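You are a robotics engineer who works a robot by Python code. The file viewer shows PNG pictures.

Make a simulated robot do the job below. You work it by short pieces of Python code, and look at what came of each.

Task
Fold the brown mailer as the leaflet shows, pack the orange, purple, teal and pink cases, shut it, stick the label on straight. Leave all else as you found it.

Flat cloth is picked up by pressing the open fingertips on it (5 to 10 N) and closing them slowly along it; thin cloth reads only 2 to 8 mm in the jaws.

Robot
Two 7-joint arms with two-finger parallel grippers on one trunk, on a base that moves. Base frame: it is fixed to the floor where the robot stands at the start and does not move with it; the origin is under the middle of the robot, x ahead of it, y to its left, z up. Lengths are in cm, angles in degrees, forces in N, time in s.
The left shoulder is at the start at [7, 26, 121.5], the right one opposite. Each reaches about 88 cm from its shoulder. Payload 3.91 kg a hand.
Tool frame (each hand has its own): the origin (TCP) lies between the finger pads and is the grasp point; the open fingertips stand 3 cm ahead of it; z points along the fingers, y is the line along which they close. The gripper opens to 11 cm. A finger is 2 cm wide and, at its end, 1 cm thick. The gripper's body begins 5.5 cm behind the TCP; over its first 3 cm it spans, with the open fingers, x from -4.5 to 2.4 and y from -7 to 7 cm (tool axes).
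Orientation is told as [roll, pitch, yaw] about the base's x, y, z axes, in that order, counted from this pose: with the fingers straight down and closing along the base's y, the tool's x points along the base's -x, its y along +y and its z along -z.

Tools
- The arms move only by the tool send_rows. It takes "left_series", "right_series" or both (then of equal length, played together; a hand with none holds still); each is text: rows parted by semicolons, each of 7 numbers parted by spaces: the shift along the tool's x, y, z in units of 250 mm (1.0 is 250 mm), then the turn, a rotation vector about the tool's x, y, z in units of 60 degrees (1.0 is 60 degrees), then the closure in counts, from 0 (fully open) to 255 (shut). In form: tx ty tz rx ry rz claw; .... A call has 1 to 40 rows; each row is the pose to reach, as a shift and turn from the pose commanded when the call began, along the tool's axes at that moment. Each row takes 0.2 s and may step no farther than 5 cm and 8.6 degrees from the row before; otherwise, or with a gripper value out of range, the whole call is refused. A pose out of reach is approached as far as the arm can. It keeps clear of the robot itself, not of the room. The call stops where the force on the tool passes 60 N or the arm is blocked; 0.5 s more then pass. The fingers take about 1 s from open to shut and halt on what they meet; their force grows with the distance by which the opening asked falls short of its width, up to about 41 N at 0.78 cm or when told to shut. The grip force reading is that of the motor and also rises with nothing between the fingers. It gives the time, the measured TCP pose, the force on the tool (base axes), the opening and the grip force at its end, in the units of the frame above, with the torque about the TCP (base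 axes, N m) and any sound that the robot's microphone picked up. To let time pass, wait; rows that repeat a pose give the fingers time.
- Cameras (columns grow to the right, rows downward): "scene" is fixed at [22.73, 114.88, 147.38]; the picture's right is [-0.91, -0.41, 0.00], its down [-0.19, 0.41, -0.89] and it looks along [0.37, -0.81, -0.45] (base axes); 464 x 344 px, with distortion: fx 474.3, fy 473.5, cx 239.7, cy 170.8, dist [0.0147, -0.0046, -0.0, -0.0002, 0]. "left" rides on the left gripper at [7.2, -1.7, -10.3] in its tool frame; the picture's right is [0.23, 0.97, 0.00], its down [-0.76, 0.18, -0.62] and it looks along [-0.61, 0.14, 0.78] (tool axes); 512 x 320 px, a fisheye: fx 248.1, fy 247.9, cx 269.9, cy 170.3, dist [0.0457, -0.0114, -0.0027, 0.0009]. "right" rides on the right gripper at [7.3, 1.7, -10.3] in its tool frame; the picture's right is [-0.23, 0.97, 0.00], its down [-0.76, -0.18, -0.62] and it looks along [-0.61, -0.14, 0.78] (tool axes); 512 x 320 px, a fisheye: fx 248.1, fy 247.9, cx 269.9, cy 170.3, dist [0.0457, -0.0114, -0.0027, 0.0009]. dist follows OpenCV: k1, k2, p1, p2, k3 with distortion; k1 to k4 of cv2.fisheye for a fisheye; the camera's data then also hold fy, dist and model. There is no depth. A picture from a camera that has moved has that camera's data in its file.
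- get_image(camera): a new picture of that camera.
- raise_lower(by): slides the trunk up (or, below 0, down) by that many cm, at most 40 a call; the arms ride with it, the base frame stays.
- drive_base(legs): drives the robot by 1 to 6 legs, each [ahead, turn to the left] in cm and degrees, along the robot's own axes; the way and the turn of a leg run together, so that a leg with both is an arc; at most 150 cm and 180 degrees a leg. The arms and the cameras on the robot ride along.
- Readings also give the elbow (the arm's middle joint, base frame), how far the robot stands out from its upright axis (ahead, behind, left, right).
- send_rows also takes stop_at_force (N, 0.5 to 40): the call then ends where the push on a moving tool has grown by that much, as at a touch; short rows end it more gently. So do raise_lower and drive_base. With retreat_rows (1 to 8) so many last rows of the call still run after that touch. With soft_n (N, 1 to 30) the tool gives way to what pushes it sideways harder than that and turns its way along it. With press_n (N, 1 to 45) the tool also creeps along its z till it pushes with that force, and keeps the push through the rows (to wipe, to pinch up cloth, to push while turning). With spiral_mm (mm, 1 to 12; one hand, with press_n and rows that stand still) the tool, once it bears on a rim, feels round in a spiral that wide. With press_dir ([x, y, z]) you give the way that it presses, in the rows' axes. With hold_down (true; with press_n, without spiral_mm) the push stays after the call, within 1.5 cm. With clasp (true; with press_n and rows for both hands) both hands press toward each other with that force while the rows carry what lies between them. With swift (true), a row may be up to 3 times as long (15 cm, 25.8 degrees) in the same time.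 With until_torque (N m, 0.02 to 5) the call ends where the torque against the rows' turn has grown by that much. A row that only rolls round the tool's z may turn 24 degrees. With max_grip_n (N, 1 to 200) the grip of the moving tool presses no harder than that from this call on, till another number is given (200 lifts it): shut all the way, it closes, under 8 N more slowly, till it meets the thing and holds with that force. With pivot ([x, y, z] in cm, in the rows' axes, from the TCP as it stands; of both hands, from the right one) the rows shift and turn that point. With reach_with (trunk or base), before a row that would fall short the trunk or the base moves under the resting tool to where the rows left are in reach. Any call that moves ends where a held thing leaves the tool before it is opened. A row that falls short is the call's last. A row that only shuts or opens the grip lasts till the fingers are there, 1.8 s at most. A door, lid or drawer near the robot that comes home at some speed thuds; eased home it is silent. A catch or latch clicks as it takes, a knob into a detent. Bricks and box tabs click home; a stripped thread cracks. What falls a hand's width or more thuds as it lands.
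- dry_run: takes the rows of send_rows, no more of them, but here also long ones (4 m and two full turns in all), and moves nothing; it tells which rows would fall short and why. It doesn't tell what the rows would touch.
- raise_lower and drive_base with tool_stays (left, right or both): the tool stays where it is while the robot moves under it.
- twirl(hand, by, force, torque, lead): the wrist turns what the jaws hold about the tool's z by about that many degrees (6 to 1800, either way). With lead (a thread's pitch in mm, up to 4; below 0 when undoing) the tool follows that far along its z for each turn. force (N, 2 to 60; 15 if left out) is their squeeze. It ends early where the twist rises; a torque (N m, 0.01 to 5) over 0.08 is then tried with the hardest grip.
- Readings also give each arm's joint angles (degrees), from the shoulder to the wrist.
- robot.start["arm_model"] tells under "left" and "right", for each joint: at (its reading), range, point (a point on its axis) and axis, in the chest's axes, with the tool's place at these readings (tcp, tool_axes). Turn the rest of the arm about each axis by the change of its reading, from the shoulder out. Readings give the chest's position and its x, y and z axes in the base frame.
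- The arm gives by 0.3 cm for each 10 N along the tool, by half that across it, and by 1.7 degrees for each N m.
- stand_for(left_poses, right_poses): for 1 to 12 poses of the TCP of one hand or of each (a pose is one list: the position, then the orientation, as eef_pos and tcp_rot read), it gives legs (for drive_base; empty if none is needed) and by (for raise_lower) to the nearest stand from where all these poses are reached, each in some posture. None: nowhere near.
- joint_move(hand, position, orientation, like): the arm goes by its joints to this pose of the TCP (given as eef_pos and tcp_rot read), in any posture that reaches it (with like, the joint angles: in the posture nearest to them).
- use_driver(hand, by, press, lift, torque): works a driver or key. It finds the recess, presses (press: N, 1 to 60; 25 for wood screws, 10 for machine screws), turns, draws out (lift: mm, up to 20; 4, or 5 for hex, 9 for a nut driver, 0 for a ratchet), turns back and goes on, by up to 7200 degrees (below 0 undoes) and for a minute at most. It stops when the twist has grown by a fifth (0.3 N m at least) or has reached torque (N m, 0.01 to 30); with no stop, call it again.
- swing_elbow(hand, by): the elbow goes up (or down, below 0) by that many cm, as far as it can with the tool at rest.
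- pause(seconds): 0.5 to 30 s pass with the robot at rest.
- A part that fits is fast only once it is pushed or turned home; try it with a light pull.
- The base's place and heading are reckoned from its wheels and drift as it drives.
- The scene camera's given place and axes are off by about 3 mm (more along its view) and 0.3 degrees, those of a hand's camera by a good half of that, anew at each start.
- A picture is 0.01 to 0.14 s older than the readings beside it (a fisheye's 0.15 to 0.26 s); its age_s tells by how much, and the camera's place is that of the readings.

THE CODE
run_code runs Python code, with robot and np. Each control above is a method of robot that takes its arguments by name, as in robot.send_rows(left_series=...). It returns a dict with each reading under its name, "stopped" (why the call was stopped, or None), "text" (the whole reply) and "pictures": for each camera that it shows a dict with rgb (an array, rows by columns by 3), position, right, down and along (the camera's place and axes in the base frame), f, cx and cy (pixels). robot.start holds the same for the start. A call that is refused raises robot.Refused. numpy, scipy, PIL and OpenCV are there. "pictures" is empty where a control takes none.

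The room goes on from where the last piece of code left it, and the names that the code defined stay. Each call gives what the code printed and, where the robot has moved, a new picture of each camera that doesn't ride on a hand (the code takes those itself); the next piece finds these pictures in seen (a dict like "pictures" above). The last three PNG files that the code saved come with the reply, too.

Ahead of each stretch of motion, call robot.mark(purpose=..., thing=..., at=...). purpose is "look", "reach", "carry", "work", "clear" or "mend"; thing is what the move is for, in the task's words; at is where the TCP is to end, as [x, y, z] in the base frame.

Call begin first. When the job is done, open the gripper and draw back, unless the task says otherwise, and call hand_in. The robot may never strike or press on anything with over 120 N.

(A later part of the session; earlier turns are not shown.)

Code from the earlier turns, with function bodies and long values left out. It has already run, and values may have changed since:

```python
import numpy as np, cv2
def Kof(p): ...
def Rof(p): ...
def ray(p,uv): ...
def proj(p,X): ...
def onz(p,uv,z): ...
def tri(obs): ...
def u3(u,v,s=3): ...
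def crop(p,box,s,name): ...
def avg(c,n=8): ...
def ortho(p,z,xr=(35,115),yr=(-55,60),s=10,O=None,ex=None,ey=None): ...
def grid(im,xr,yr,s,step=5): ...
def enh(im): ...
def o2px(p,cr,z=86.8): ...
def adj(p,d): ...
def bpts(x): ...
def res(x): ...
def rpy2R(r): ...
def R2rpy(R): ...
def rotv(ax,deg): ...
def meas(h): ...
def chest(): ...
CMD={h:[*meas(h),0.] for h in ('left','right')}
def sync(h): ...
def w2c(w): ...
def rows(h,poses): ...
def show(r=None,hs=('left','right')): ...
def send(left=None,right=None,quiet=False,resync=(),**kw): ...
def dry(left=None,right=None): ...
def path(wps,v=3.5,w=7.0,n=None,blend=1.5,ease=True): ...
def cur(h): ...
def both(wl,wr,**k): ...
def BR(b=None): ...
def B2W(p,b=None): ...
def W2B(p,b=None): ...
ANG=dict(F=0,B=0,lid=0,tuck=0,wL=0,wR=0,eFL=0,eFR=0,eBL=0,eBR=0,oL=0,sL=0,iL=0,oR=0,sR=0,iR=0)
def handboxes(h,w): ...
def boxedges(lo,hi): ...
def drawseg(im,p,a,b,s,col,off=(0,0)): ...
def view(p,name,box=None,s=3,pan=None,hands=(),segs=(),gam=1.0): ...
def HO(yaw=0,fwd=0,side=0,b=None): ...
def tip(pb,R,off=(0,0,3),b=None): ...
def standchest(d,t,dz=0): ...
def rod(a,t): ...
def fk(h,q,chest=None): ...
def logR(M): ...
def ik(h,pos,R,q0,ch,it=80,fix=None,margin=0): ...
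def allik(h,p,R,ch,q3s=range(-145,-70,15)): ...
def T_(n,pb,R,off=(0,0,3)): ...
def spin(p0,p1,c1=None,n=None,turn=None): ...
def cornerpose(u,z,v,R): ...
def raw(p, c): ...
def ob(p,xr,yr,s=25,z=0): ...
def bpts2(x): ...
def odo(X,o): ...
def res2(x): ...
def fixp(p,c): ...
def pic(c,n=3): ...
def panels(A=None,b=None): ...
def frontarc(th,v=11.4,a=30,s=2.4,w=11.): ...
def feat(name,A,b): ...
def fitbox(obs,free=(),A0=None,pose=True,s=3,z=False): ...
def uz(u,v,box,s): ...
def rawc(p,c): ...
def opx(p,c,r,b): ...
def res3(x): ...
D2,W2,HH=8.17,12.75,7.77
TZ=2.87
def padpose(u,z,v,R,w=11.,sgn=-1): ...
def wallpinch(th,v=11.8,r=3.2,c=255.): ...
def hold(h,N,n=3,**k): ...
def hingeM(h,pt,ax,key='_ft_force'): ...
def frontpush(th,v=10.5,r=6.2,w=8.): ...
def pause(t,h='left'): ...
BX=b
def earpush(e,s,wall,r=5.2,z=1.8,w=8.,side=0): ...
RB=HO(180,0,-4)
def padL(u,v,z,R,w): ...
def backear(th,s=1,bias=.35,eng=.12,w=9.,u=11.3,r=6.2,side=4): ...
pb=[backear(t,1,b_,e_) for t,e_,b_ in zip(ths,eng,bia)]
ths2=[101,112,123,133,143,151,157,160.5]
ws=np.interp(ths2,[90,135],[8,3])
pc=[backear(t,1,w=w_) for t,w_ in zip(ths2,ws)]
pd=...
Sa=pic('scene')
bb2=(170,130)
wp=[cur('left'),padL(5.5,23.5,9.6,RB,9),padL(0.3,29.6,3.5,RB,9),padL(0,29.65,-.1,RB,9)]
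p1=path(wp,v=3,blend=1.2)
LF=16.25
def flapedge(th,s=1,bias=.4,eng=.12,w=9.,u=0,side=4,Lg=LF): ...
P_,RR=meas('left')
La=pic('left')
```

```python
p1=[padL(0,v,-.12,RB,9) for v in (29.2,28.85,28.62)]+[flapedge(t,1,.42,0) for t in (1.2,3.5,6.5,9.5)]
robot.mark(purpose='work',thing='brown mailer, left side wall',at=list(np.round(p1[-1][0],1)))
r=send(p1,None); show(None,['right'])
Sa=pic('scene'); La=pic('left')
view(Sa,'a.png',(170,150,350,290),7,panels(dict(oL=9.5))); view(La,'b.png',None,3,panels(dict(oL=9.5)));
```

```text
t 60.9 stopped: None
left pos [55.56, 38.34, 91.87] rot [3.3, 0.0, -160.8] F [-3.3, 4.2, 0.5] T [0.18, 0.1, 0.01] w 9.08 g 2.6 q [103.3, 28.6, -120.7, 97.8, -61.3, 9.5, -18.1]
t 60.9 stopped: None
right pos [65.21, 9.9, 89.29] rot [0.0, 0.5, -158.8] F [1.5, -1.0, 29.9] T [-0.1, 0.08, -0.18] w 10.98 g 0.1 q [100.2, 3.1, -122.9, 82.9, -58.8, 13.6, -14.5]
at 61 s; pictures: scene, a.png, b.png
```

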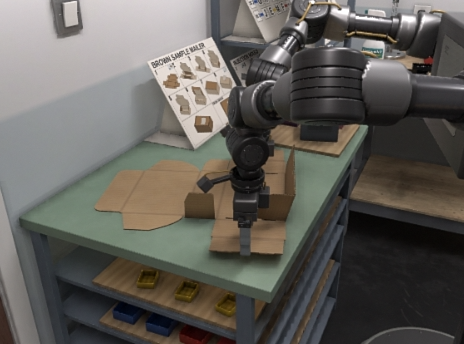

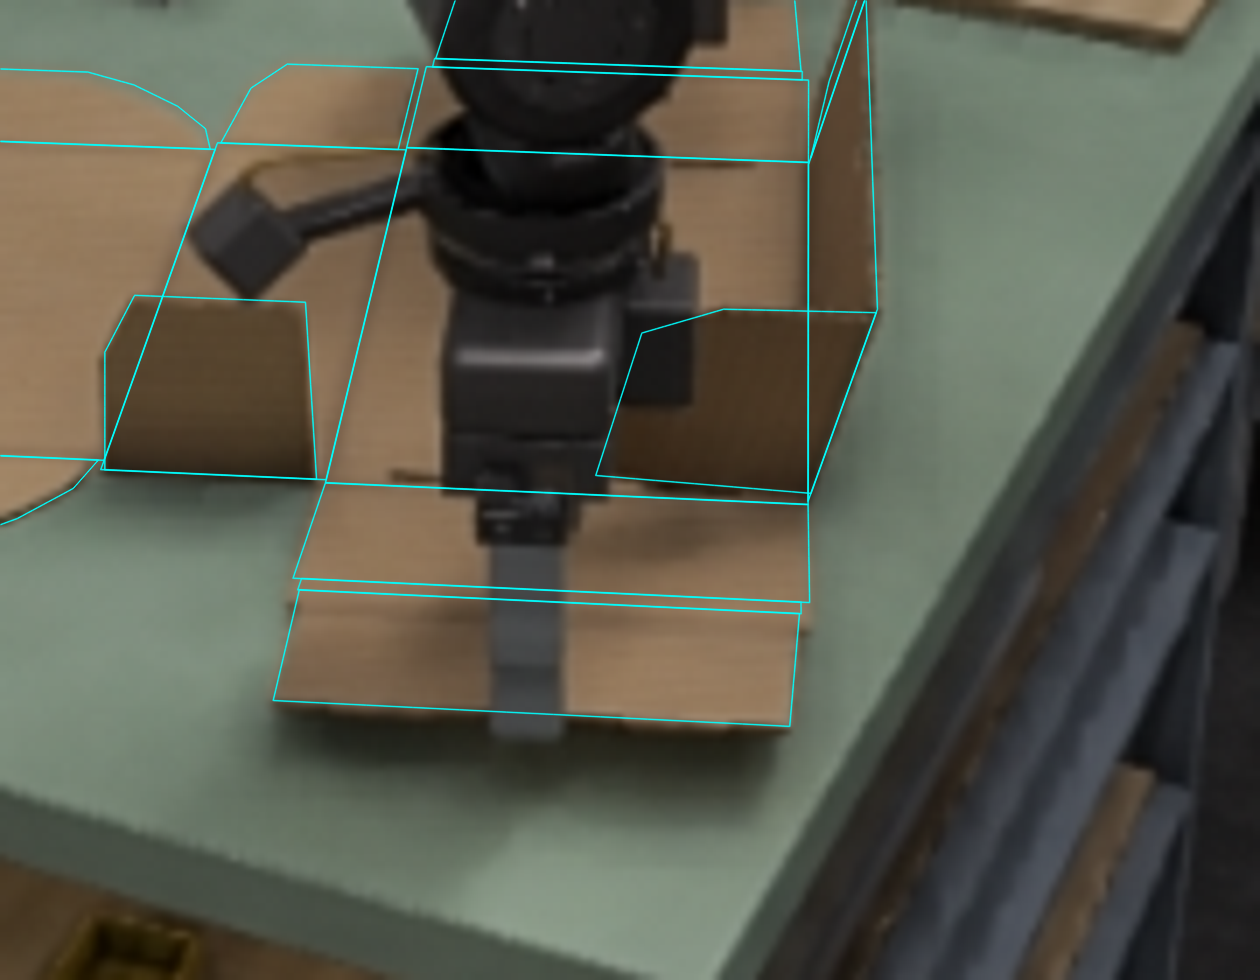

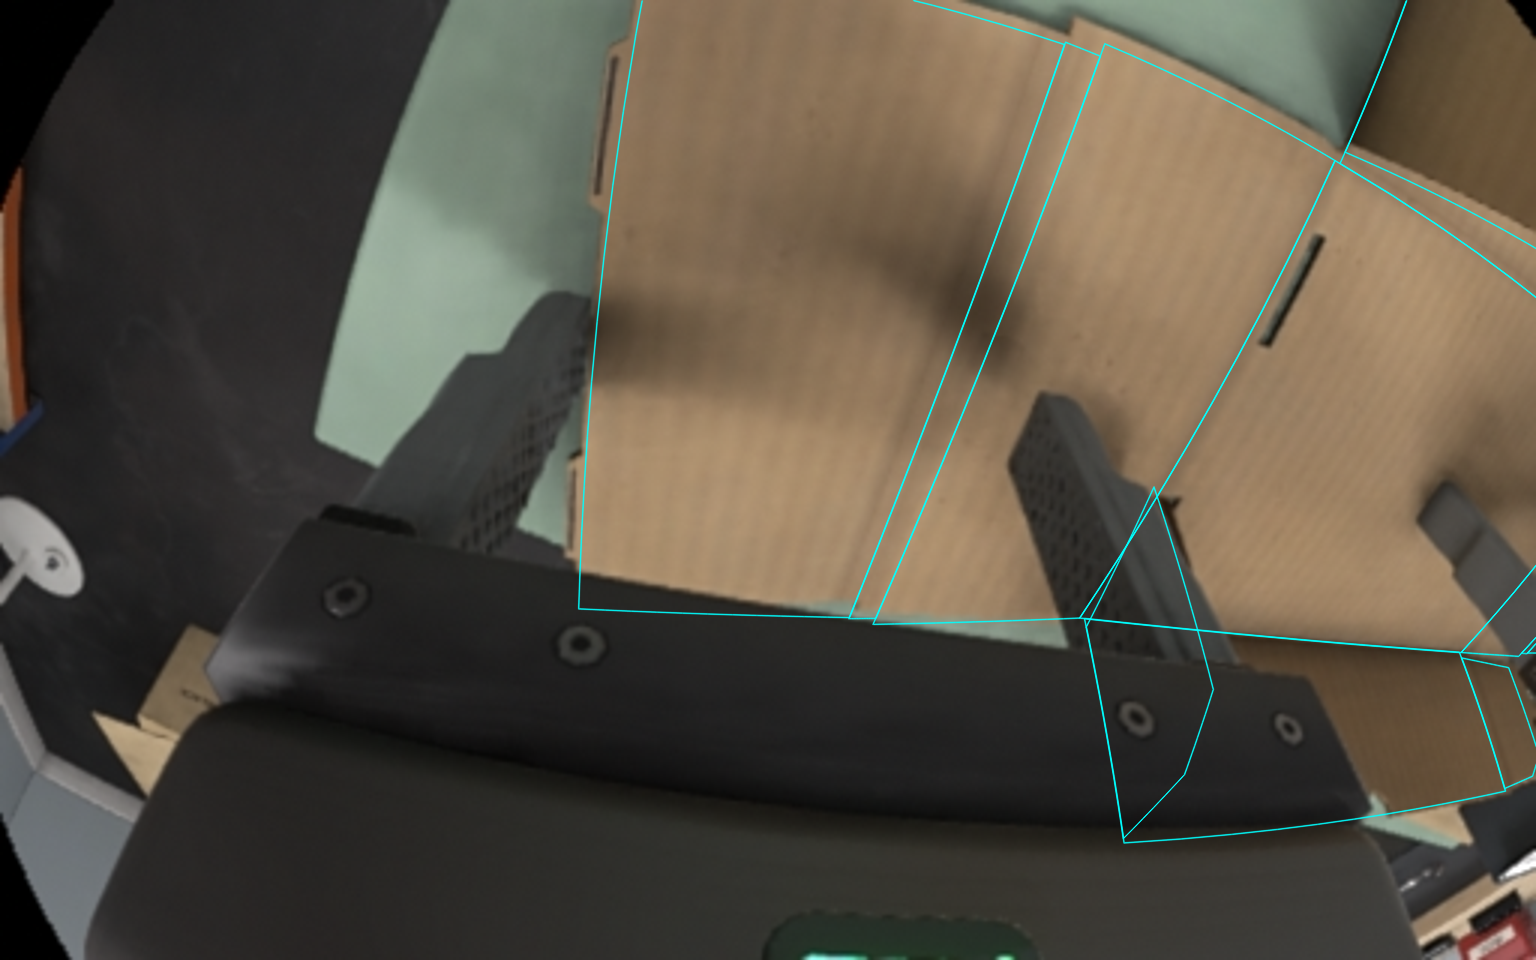

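```python
p1=[flapedge(t,1,0,e_,Lg=c_) for t,c_,e_ in ((13,15.75,0),(19,15.65,0),(26,15.55,.1),(33,15.5,.35),(40,15.5,.7),(46,15.6,1.1))]
r=send(p1,None); show(None,['right'])
Sa=pic('scene'); La=pic('left')
A=dict(oL=34,sL=12,iL=12)
view(Sa,'a.png',(170,130,350,290),6,panels(A)); view(La,'b.png',None,3,panels(A));
```

```text
t 62.5 stopped: None
left pos [57.24, 33.75, 99.6] rot [3.9, 0.2, -160.9] F [0.6, -0.5, 0.2] T [-0.03, -0.03, 0.02] w 8.99 g 0.0 q [109.9, 23.8, -115.2, 98.1, -66.7, 16.5, -12.8]
t 62.5 stopped: None
right pos [65.21, 9.9, 89.29] rot [0.0, 0.5, -158.8] F [2.5, -0.5, 31.1] T [-0.07, 0.04, -0.16] w 10.98 g 0.1 q [100.2, 2.9, -122.9, 82.9, -58.8, 13.6, -14.5]
at 63 s; pictures: scene, a.png, b.png
```

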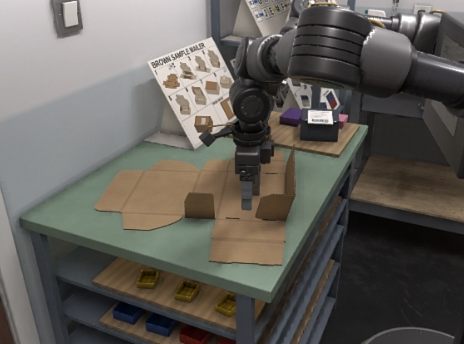

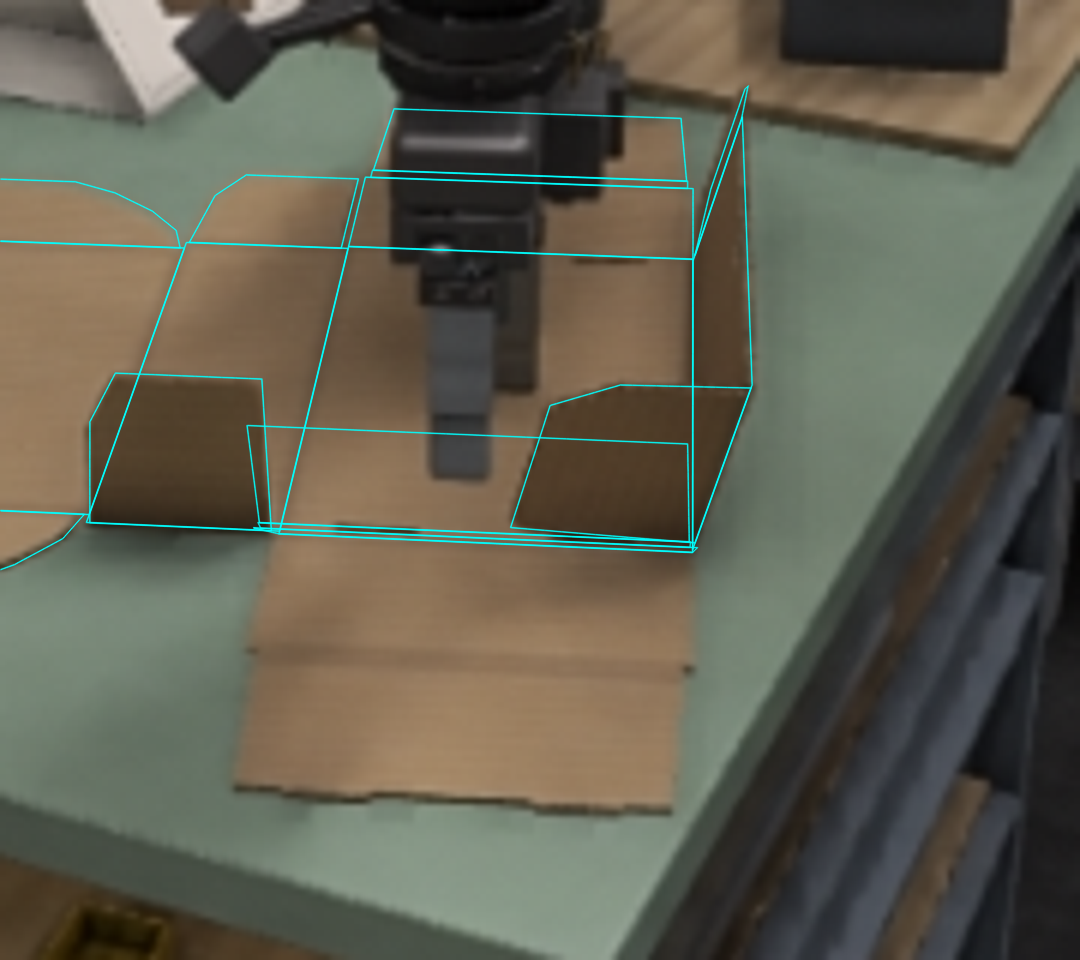

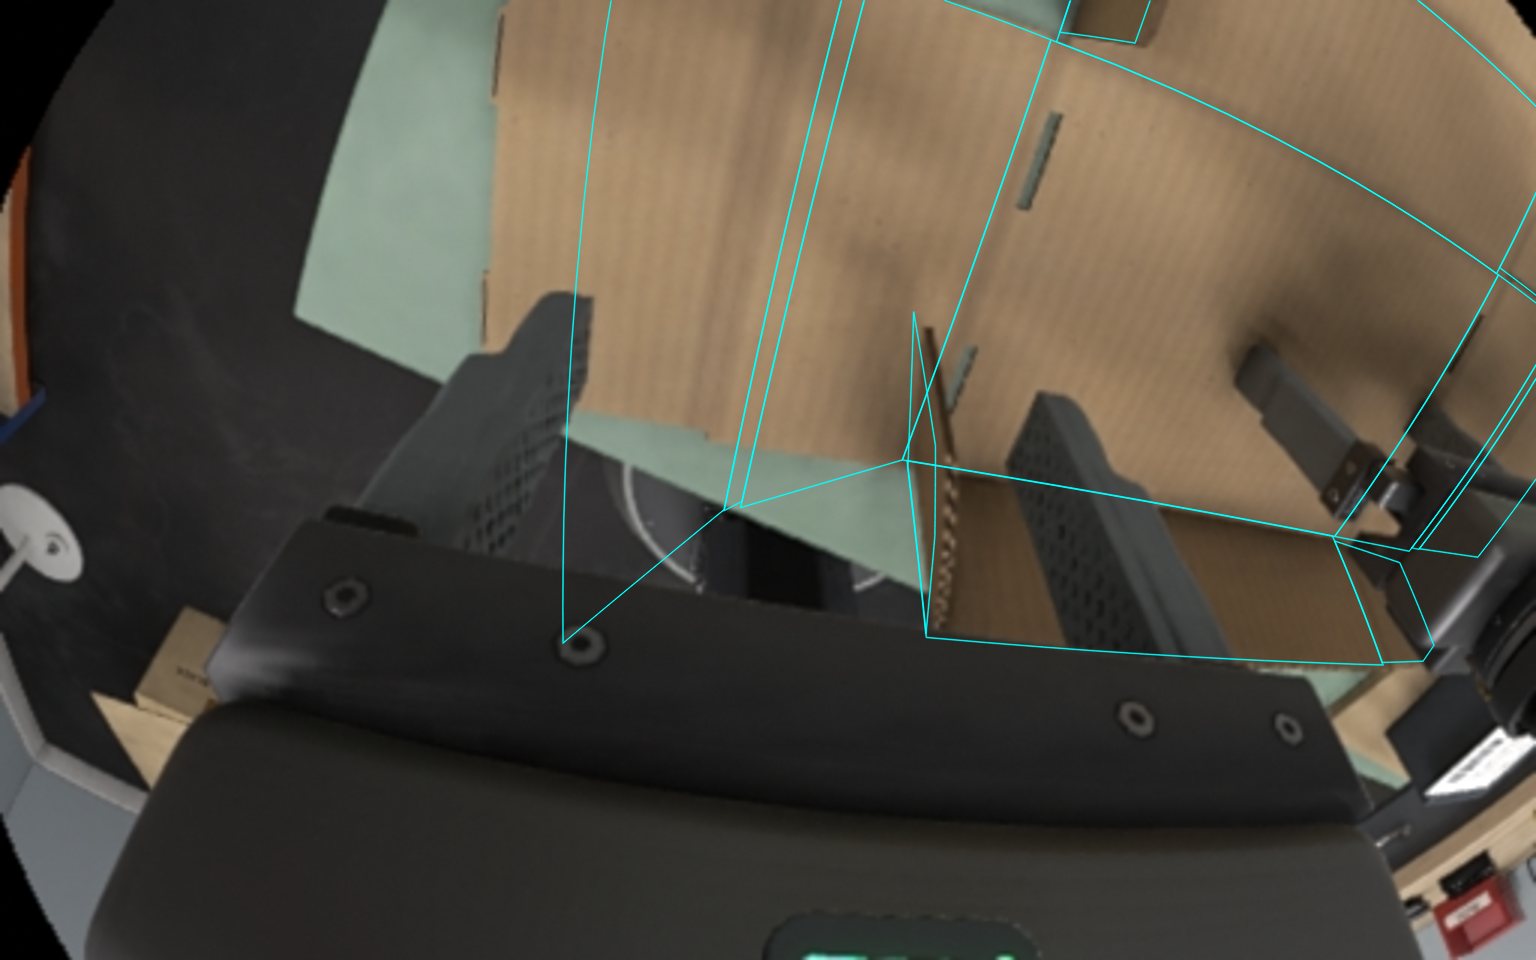

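```python
sync('right'); p0,R0_,c0=cur('right')
pr=[(p0+np.array([-d,0,0]),R0_,0.) for d in (0,.4,1.2,2.2,3.1,3.7,4.0)]
robot.mark(purpose='mend',thing='brown mailer',at=list(np.round(pr[-1][0],1)))
r=send(None,pr,press_n=22,hold_down=True,resync=['right']); print(r['text'][-50:]); show(None,['left'])
Sa=pic('scene'); La=pic('left'); Ra=pic('right')
BXo=dict(BX); BX=dict(c=BX['c']+[-4,0,0],yaw=BX['yaw'])
view(Sa,'a.png',(170,130,350,290),6,panels()); view(La,'b.png',None,3,panels()); view(Ra,'c.png',None,3,panels());
```

```text
t 64.4 stopped: None
right pos [61.39, 9.73, 89.22] rot [0.0, 0.5, -158.4] F [7.6, 0.9, 19.2] T [-0.03, -0.02, 0.12] w 10.99 g 0.1 q [100.5, 3.8, -120.4, 91.9, -59.9, 8.9, -7.9]
0.2736, 0.9618, -0.0001], [-0.0006, -0.0001, 1.0]]
t 64.4 stopped: None
left pos [57.47, 33.66, 99.36] rot [4.0, -0.1, -160.9] F [0.3, 0.3, -0.2] T [0.02, -0.04, 0.0] w 8.99 g 0.1 q [109.9, 23.9, -115.3, 98.1, -66.7, 16.5, -12.9]
at 64 s; pictures: scene, a.png, b.png, c.png
```

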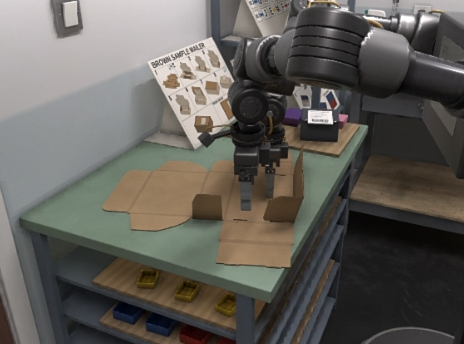

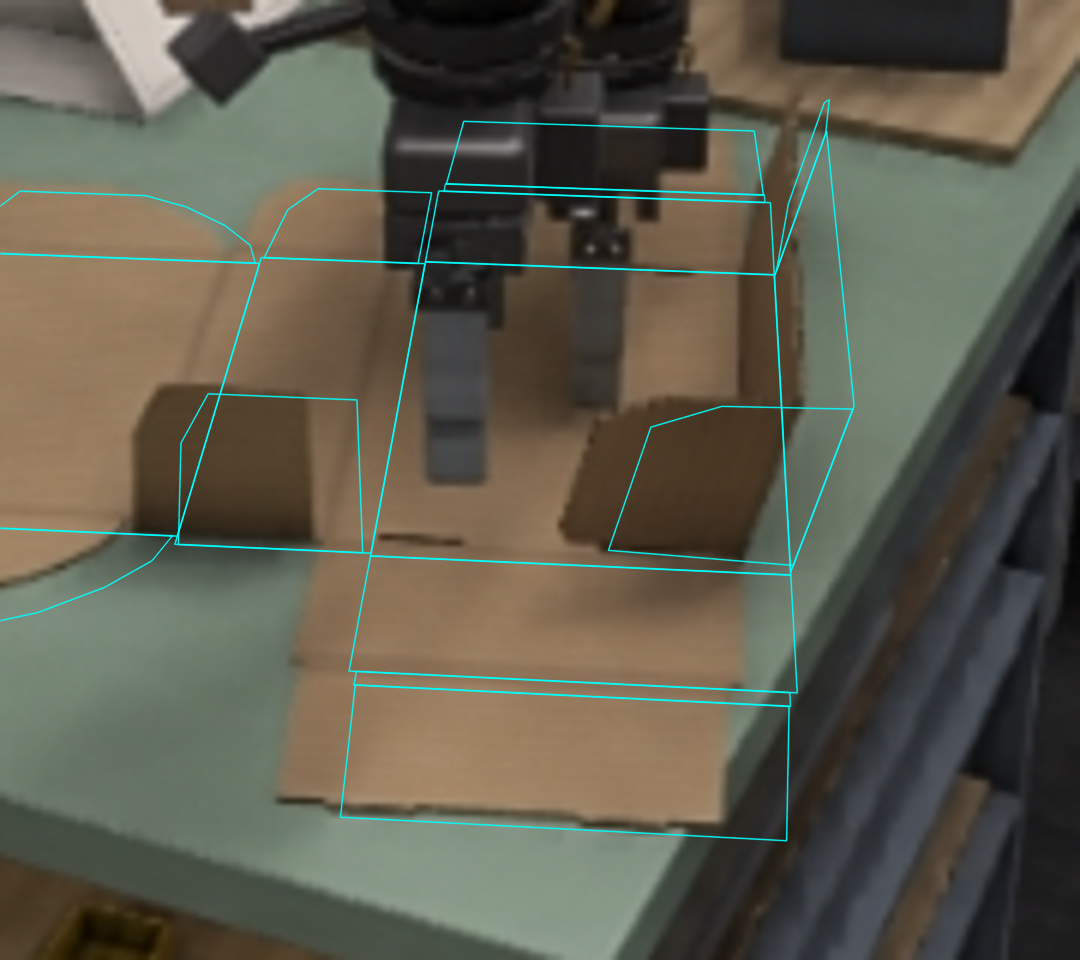

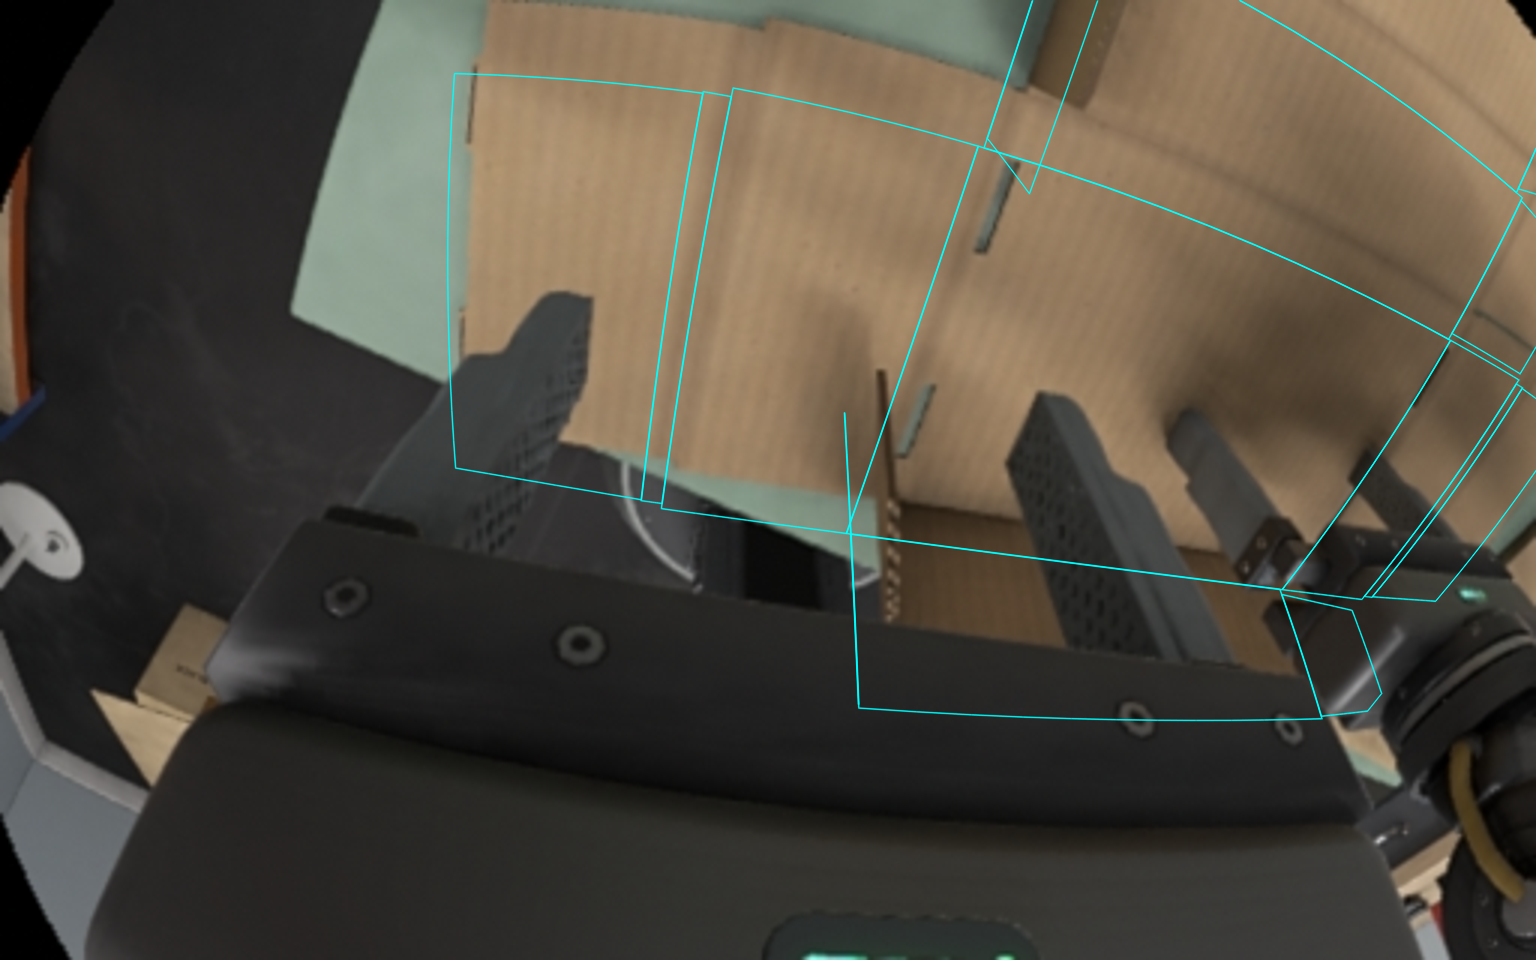

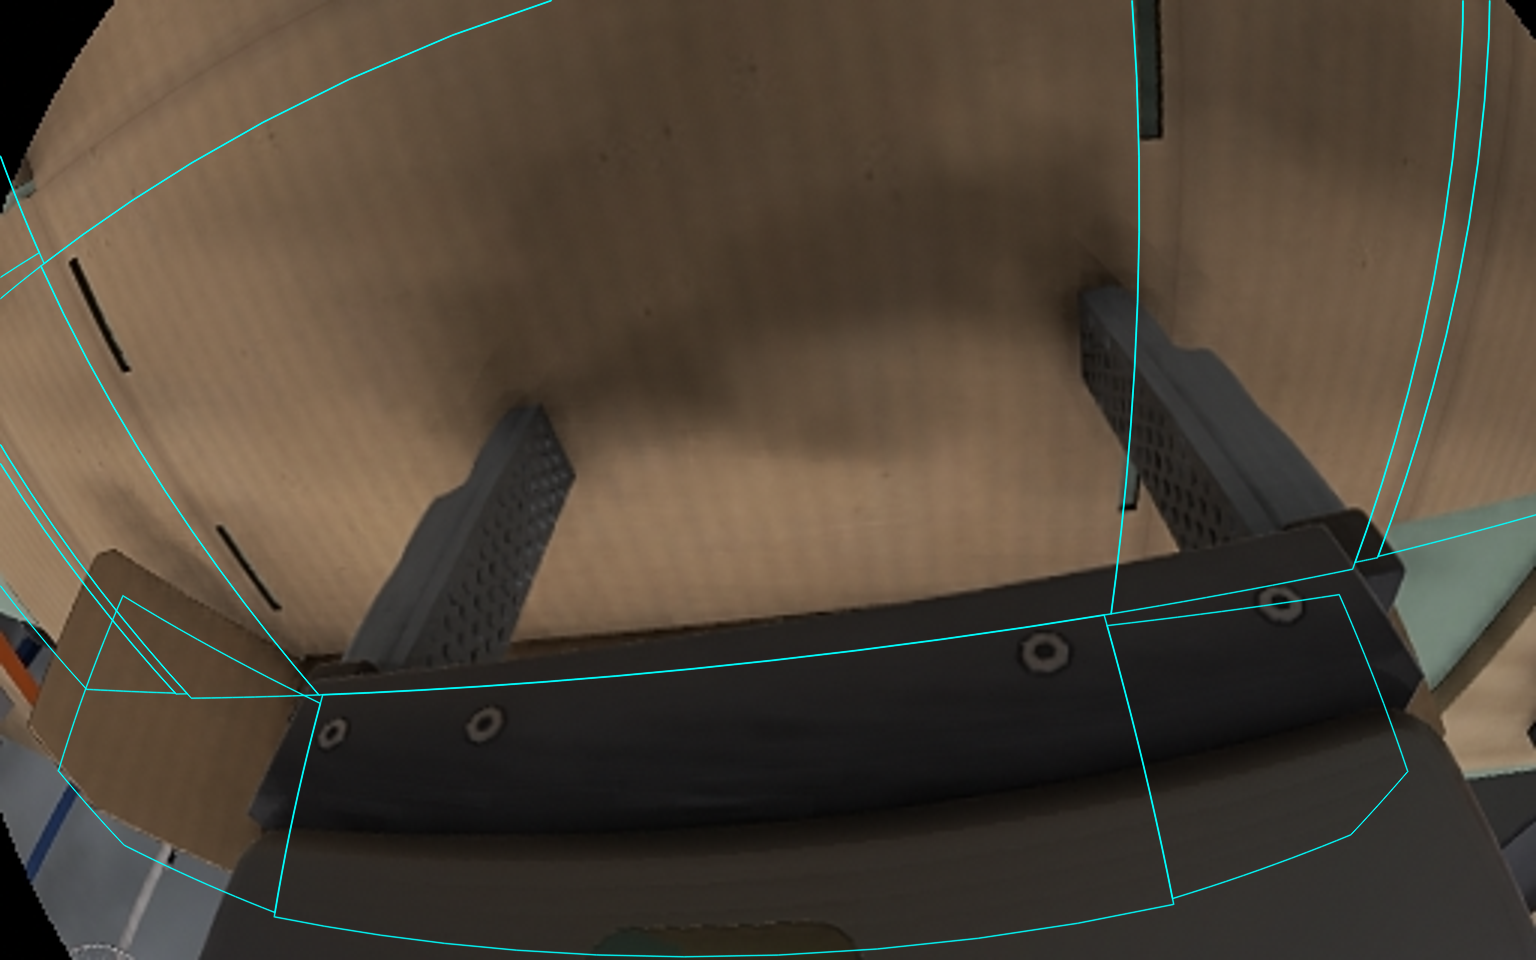

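```python
bb3=(170,130)
b,A=fitbox([(La,'sLB',u3(997,206)),(La,'sLF',u3(917,421)),(La,'oL:2',u3(770,22)),(Ra,'sLB',u3(99,316)),(Ra,'sLF',u3(249,568)),(Sa,'sLB',uz(421,539,bb3,6)),(Sa,'iL:2',uz(277,799,bb3,6)),(Sa,'iL:3',uz(722,820,bb3,6))])
BX=b; print(BX)
for uv in ((291,313),(443,383),(700,508),(878,588)):
    X=onz(La,u3(*uv),86.14); print(X,W2B(X))
fitbox([(Ra,'eFL:1',u3(104,548)),(Ra,'eFL:2',u3(27,724)),(La,'eFL:1',u3(881,371)),(Sa,'F:2',uz(803,403,bb3,6))],['eFL','F'],pose=False)
view(La,'b.png',(80,60,330,220),5,panels(),gam=.8);
```

```text
shift [ 1.85 -0.75  0.  ] dyaw -0.49 {} res [-0.3  1.1 -0.4  1.2  1.6  1.8 -2.5 -1.5 -1.4 -0.2 -0.1  0.1  0.8 -0.1  0.2  0.7]
{'c': array([61.47, 15.25, 86.44]), 'yaw': np.float64(18.46362559981632)}
[46.41 48.58 86.14] [-3.73 36.39 -0.3 ]
[46.28 41.95 86.14] [-5.95 30.14 -0.3 ]
[45.63 30.63 86.14] [-10.16  19.6   -0.3 ]
[45.31 21.38 86.14] [-13.39  10.94  -0.3 ]
shift [0. 0. 0.] dyaw 0.0 {'eFL': np.float64(72.3), 'F': np.float64(74.8)} res [-2.9 -1.4 -2.   1.2  0.7 -1.2 -0.  -1.3]
at 64 s; pictures: b.png
```

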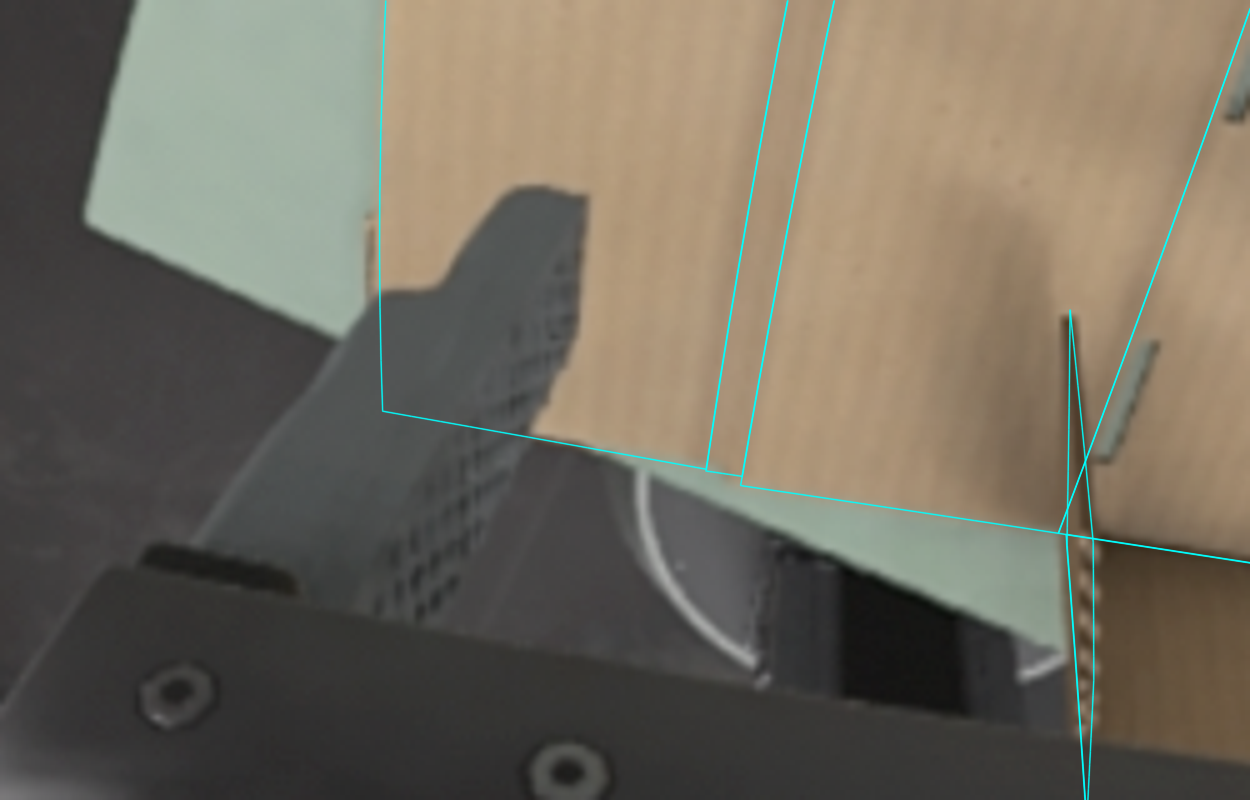

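```python
ANG.update(F=75,eFL=72)
def flapramp(th,u=-7.85,a=35,s=1.8,w=6.,Lg=16.3,sd=1):
    t=np.radians(th); aa=np.radians(a); d=np.array([np.cos(t),np.sin(t)]); n=np.array([np.sin(t),-np.cos(t)]); H=np.array([W2,-.15])
    if th<=90-a: C=H+Lg*d+.15*n-s*np.array([np.sin(aa),np.cos(aa)])
    else: C=H+(Lg-s)*d+.15*n
    R=HO(180,0,-sd*a)
    return (tip((u,sd*C[0],C[1]),R,(0,-sd*(w/2+.12),TZ)),R,w2c(w))
R35=HO(180,0,-35)
pre=padL(-7.85,30.2,.4,R35,6)
p1=path([cur('left'),padL(-5,29.5,6.5,HO(180,0,-22),7),pre],v=3,blend=1.5)
dry(p1+[flapramp(t) for t in (0,30,55)]+[flapramp(85,-5,10)])
robot.mark(purpose='reach',thing='brown mailer, left side wall',at=list(np.round(pre[0],1)))
send(p1,None)
P_,RR=meas('left'); print('pad edge',W2B(P_+RR@[0,-3.12,TZ]))
La=pic('left'); Sa=pic('scene')
view(La,'b.png',(130,30,380,200),5,panels(),gam=.8,segs=[(B2W([-6.2-.334*k,29-k,-.3]),B2W([-6.2+.334*4,33,-.3])) for k in (8,)]);view(Sa,'a.png',(250,220,320,290),12,panels(),['left'],gam=.8);
```

```text
every row is in reach
t 66.8 stopped: None
left pos [44.99, 40.39, 90.72] rot [34.9, 0.1, -161.3] F [-1.0, 0.1, 0.6] T [-0.01, 0.04, -0.01] w 5.97 g 0.1 q [94.7, 62.1, -115.7, 115.8, -40.9, 13.1, -33.9]
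pad edge [-7.66 29.98  0.14]
at 67 s; pictures: scene, b.png, a.png
```

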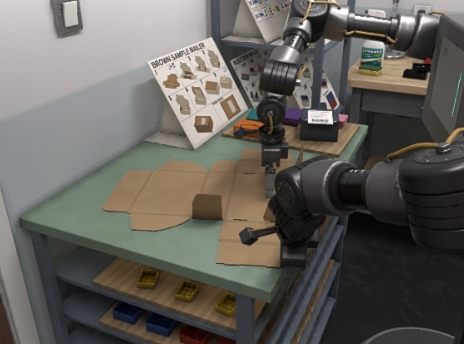

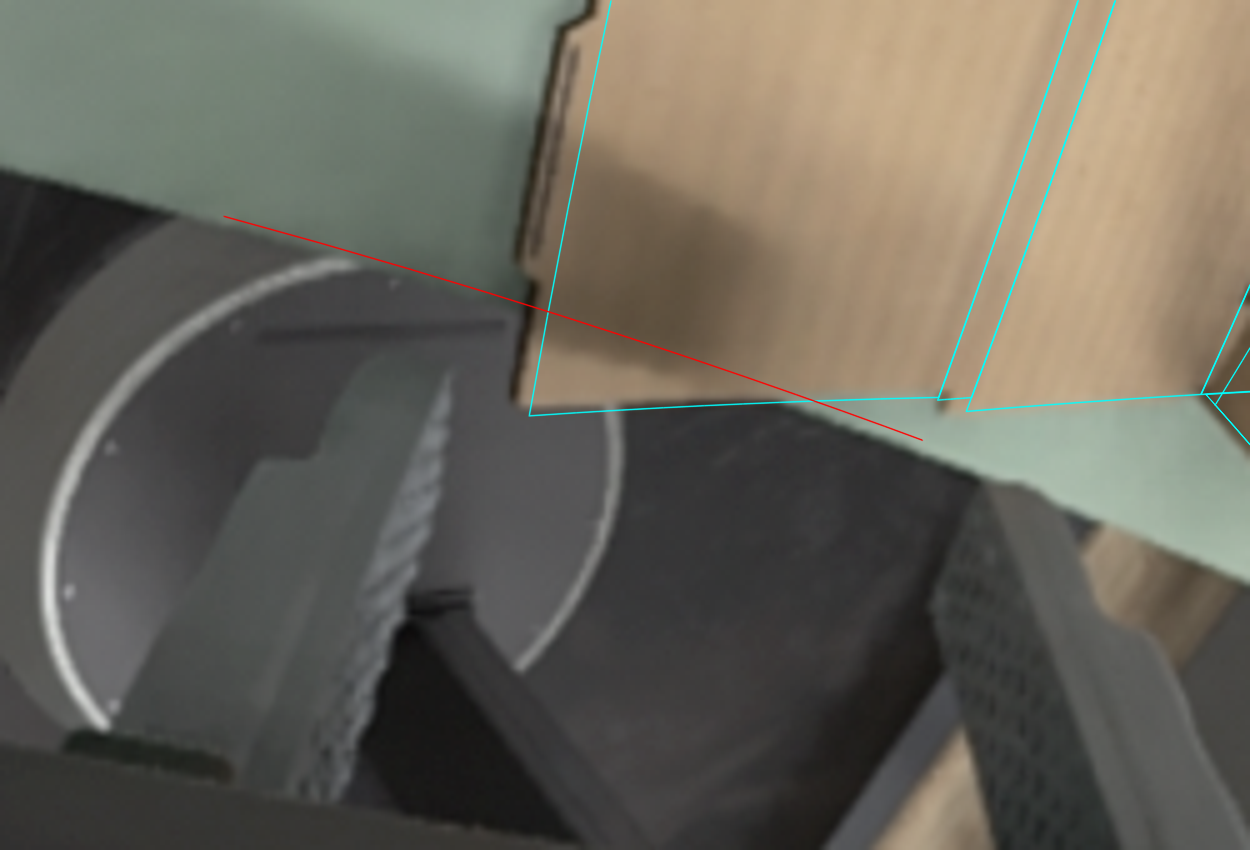

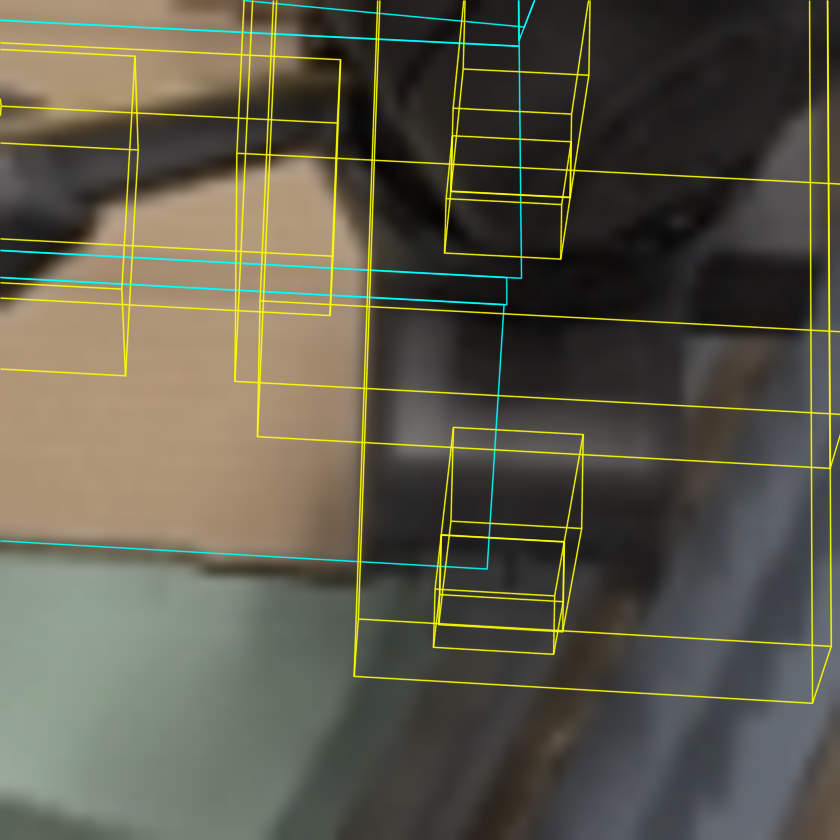

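```python
bx=(130,30)
print('corner',W2B(onz(La,uz(520,404,bx,5),86.44)),'table edge',[W2B(onz(La,uz(*q,bx,5),86.14)) for q in ((0,167),(330,255),(520,315),(790,406))])
def off(ps,d): return [(p+BR()@np.array(d,float),R,c) for p,R,c in ps]
err=W2B(meas('left')[0])-W2B(CMD['left'][0]); print(err)
pa=[padL(-7.77,29.6,-.6,R35,6),padL(-7.77,28.95,-1.45,R35,6),padL(-7.77,28.4,-1.75,R35,6)]
ths=[1.2,4.5,9,14.5,21,28,35]; ss=[1.35,1.4,1.5,1.6,1.75,1.9,2.0]; us=[-7.77,-7.77,-7.4,-6.9,-6.5,-6.3,-6.2]
pb=[flapramp(t,u_,35,s_,Lg=16.38) for t,u_,s_ in zip(ths,us,ss)]
for p,R,c in pb: print(W2B(p+R@[0,-3.12,TZ]),end='')
robot.mark(purpose='work',thing='brown mailer, left side wall',at=list(np.round(pb[-1][0],1)))
send(off(pa+pb,-err),None); show(None,['right'])
La=pic('left'); Sa=pic('scene'); A=dict(oL=33,sL=2,iL=2)
view(La,'b.png',None,3,panels(A));view(Sa,'a.png',(170,130,350,290),6,panels(A));
```

```text
corner [-7.36 29.2   0.  ] table edge [array([-4.18, 35.29, -0.3 ]), array([-5.38, 31.77, -0.3 ]), array([-6.28, 29.23, -0.3 ]), array([-7.98, 24.32, -0.3 ])]
[ 0.18 -0.22 -0.26]
[-7.77 28.36 -1.06][-7.77 28.29 -0.16][-7.4  28.09  1.04][-6.9  27.73  2.5 ][-6.5  27.09  4.15][-6.3  26.19  5.85][-6.2  25.11  7.48]t 69.7 stopped: None
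left pos [47.91, 36.38, 98.32] rot [34.9, 0.1, -161.3] F [0.0, 1.4, 0.7] T [0.0, 0.0, 0.02] w 5.94 g 0.3 q [102.6, 56.6, -111.6, 119.0, -44.9, 15.2, -21.5]
t 69.7 stopped: None
right pos [61.26, 9.82, 89.2] rot [0.1, 0.5, -158.6] F [6.0, -0.2, 23.3] T [0.02, -0.04, 0.02] w 10.99 g 0.0 q [100.3, 3.8, -120.4, 91.7, -59.9, 8.9, -7.9]
at 70 s; pictures: scene, b.png, a.png
```

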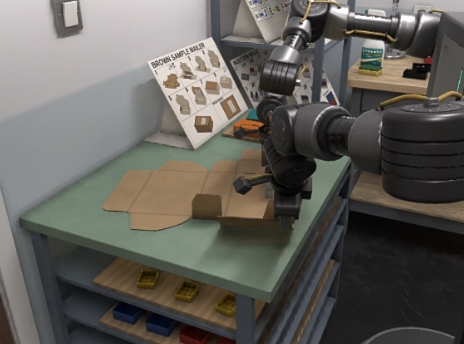

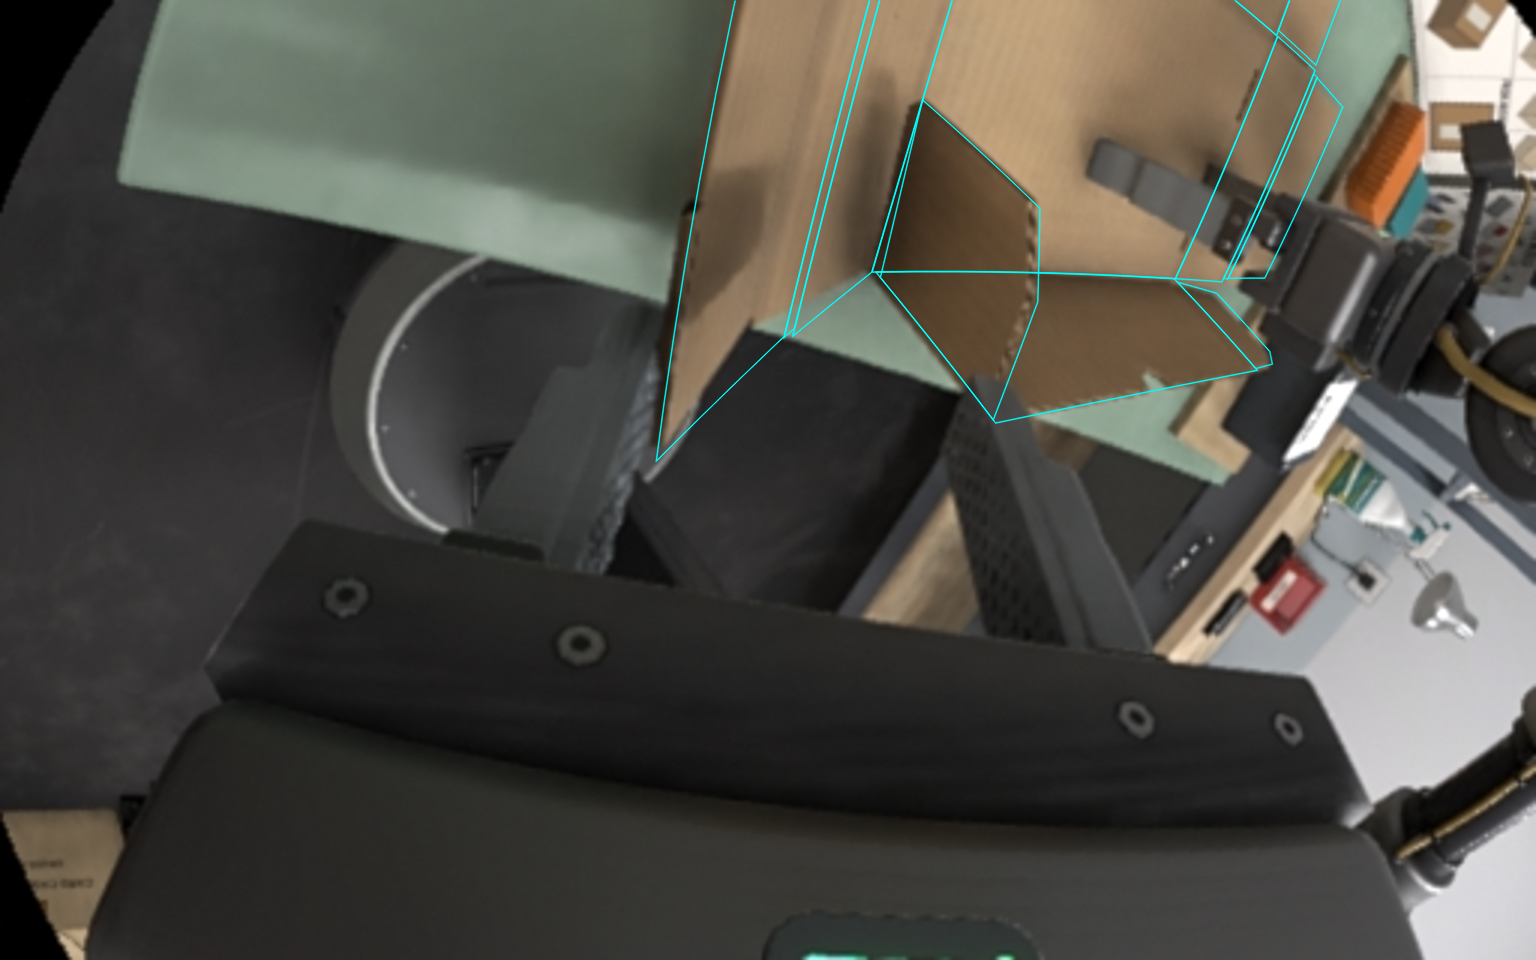

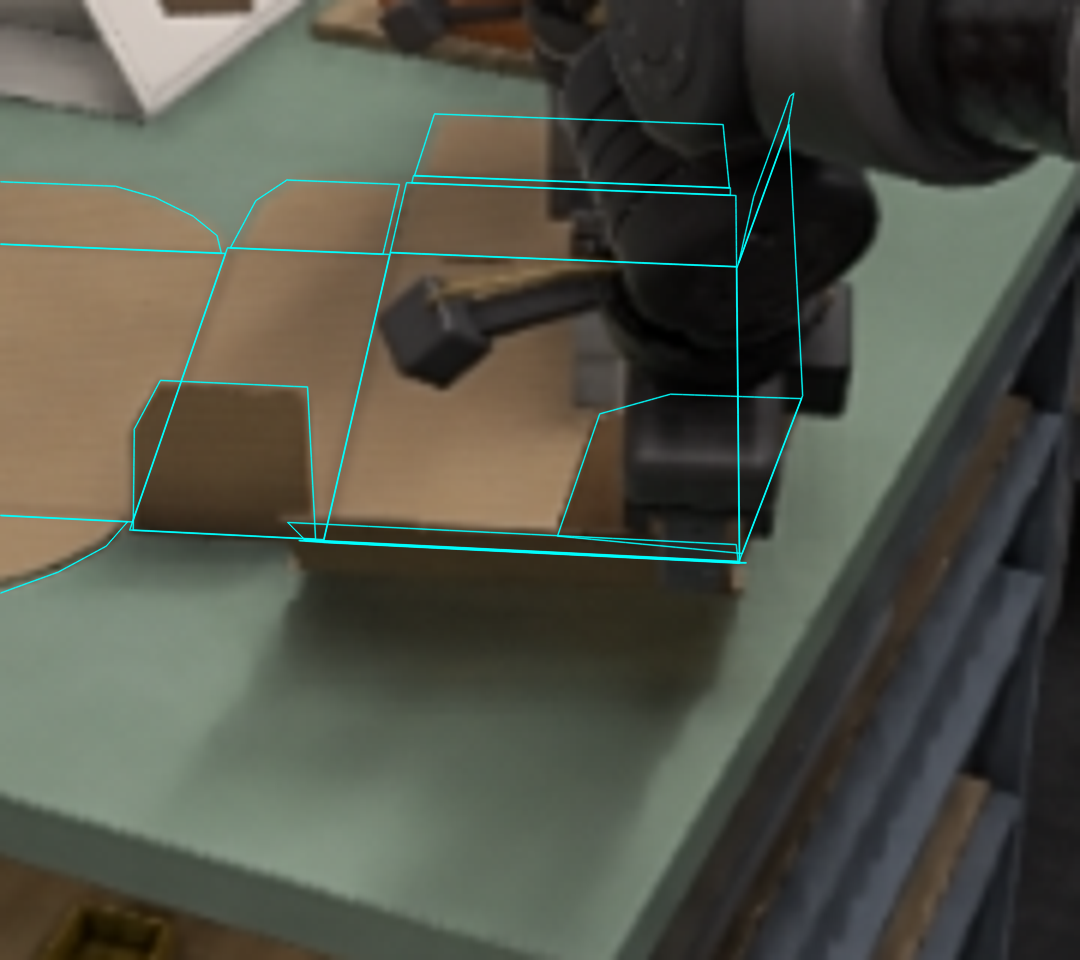

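```python
ths=[42,50,58,66,74,82,88,92,93.5]; As=np.interp(ths,[35,55,93],[35,33,10]); ss=np.interp(ths,[35,58,93],[2.0,2.8,2.9])
pb=[flapramp(t,-6,a_,s_,Lg=16.2) for t,a_,s_ in zip(ths,As,ss)]
pc=[flapramp(t,u_,a_,s_,Lg=16.2) for t,u_,a_,s_ in ((90,-6,10,2.9),(82,-5.8,10,2.6),(72,-5.5,10,2.0),(62,-5.2,10,1.4),(55,-5,9,.7))]+[padL(-4.8,22.6,14.6,HO(180,0,-8),6.5)]
for p,R,c in pb+pc: print(W2B(p+R@[0,-3.12,TZ]),end='')
dry(pb+pc)
robot.mark(purpose='work',thing='brown mailer, left side wall',at=list(np.round(pb[-1][0],1)))
send(pb+pc,None); show(None,['right'])
La=pic('left'); Sa=pic('scene'); Ra=pic('right'); A=dict(oL=42,sL=3,iL=3)
view(La,'b.png',None,3,panels(A));view(Sa,'a.png',(170,130,350,290),6,panels(A));view(Ra,'c.png',None,3,panels(A));
```

```text
[-6.   23.63  8.73][-6.   21.89 10.06][-6.   20.01 11.11][-6.   18.33 12.01][-6.   16.58 12.65][-6.   14.75 13.03][-6.   13.36 13.15][-6.   12.44 13.15][-6.   12.09 13.13][-6.   12.9  13.15][-5.8  14.79 13.3 ][-5.5  17.55 13.24][-5.2  20.24 12.7 ][-5.   22.06 12.34][-4.8  22.35 14.63]every row is in reach
t 73.3 stopped: None
left pos [50.95, 32.5, 104.25] rot [8.0, -0.1, -161.4] F [-0.3, 0.4, -0.5] T [-0.01, 0.01, -0.01] w 6.56 g 0.1 q [117.0, 31.9, -112.4, 116.0, -64.9, 17.8, -2.5]
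t 73.3 stopped: None
right pos [61.26, 9.82, 89.2] rot [0.1, 0.5, -158.6] F [5.1, -0.1, 22.3] T [-0.05, -0.07, -0.03] w 10.99 g 0.2 q [100.3, 3.8, -120.4, 91.8, -59.9, 8.9, -7.9]
at 73 s; pictures: scene, b.png, a.png, c.png
```

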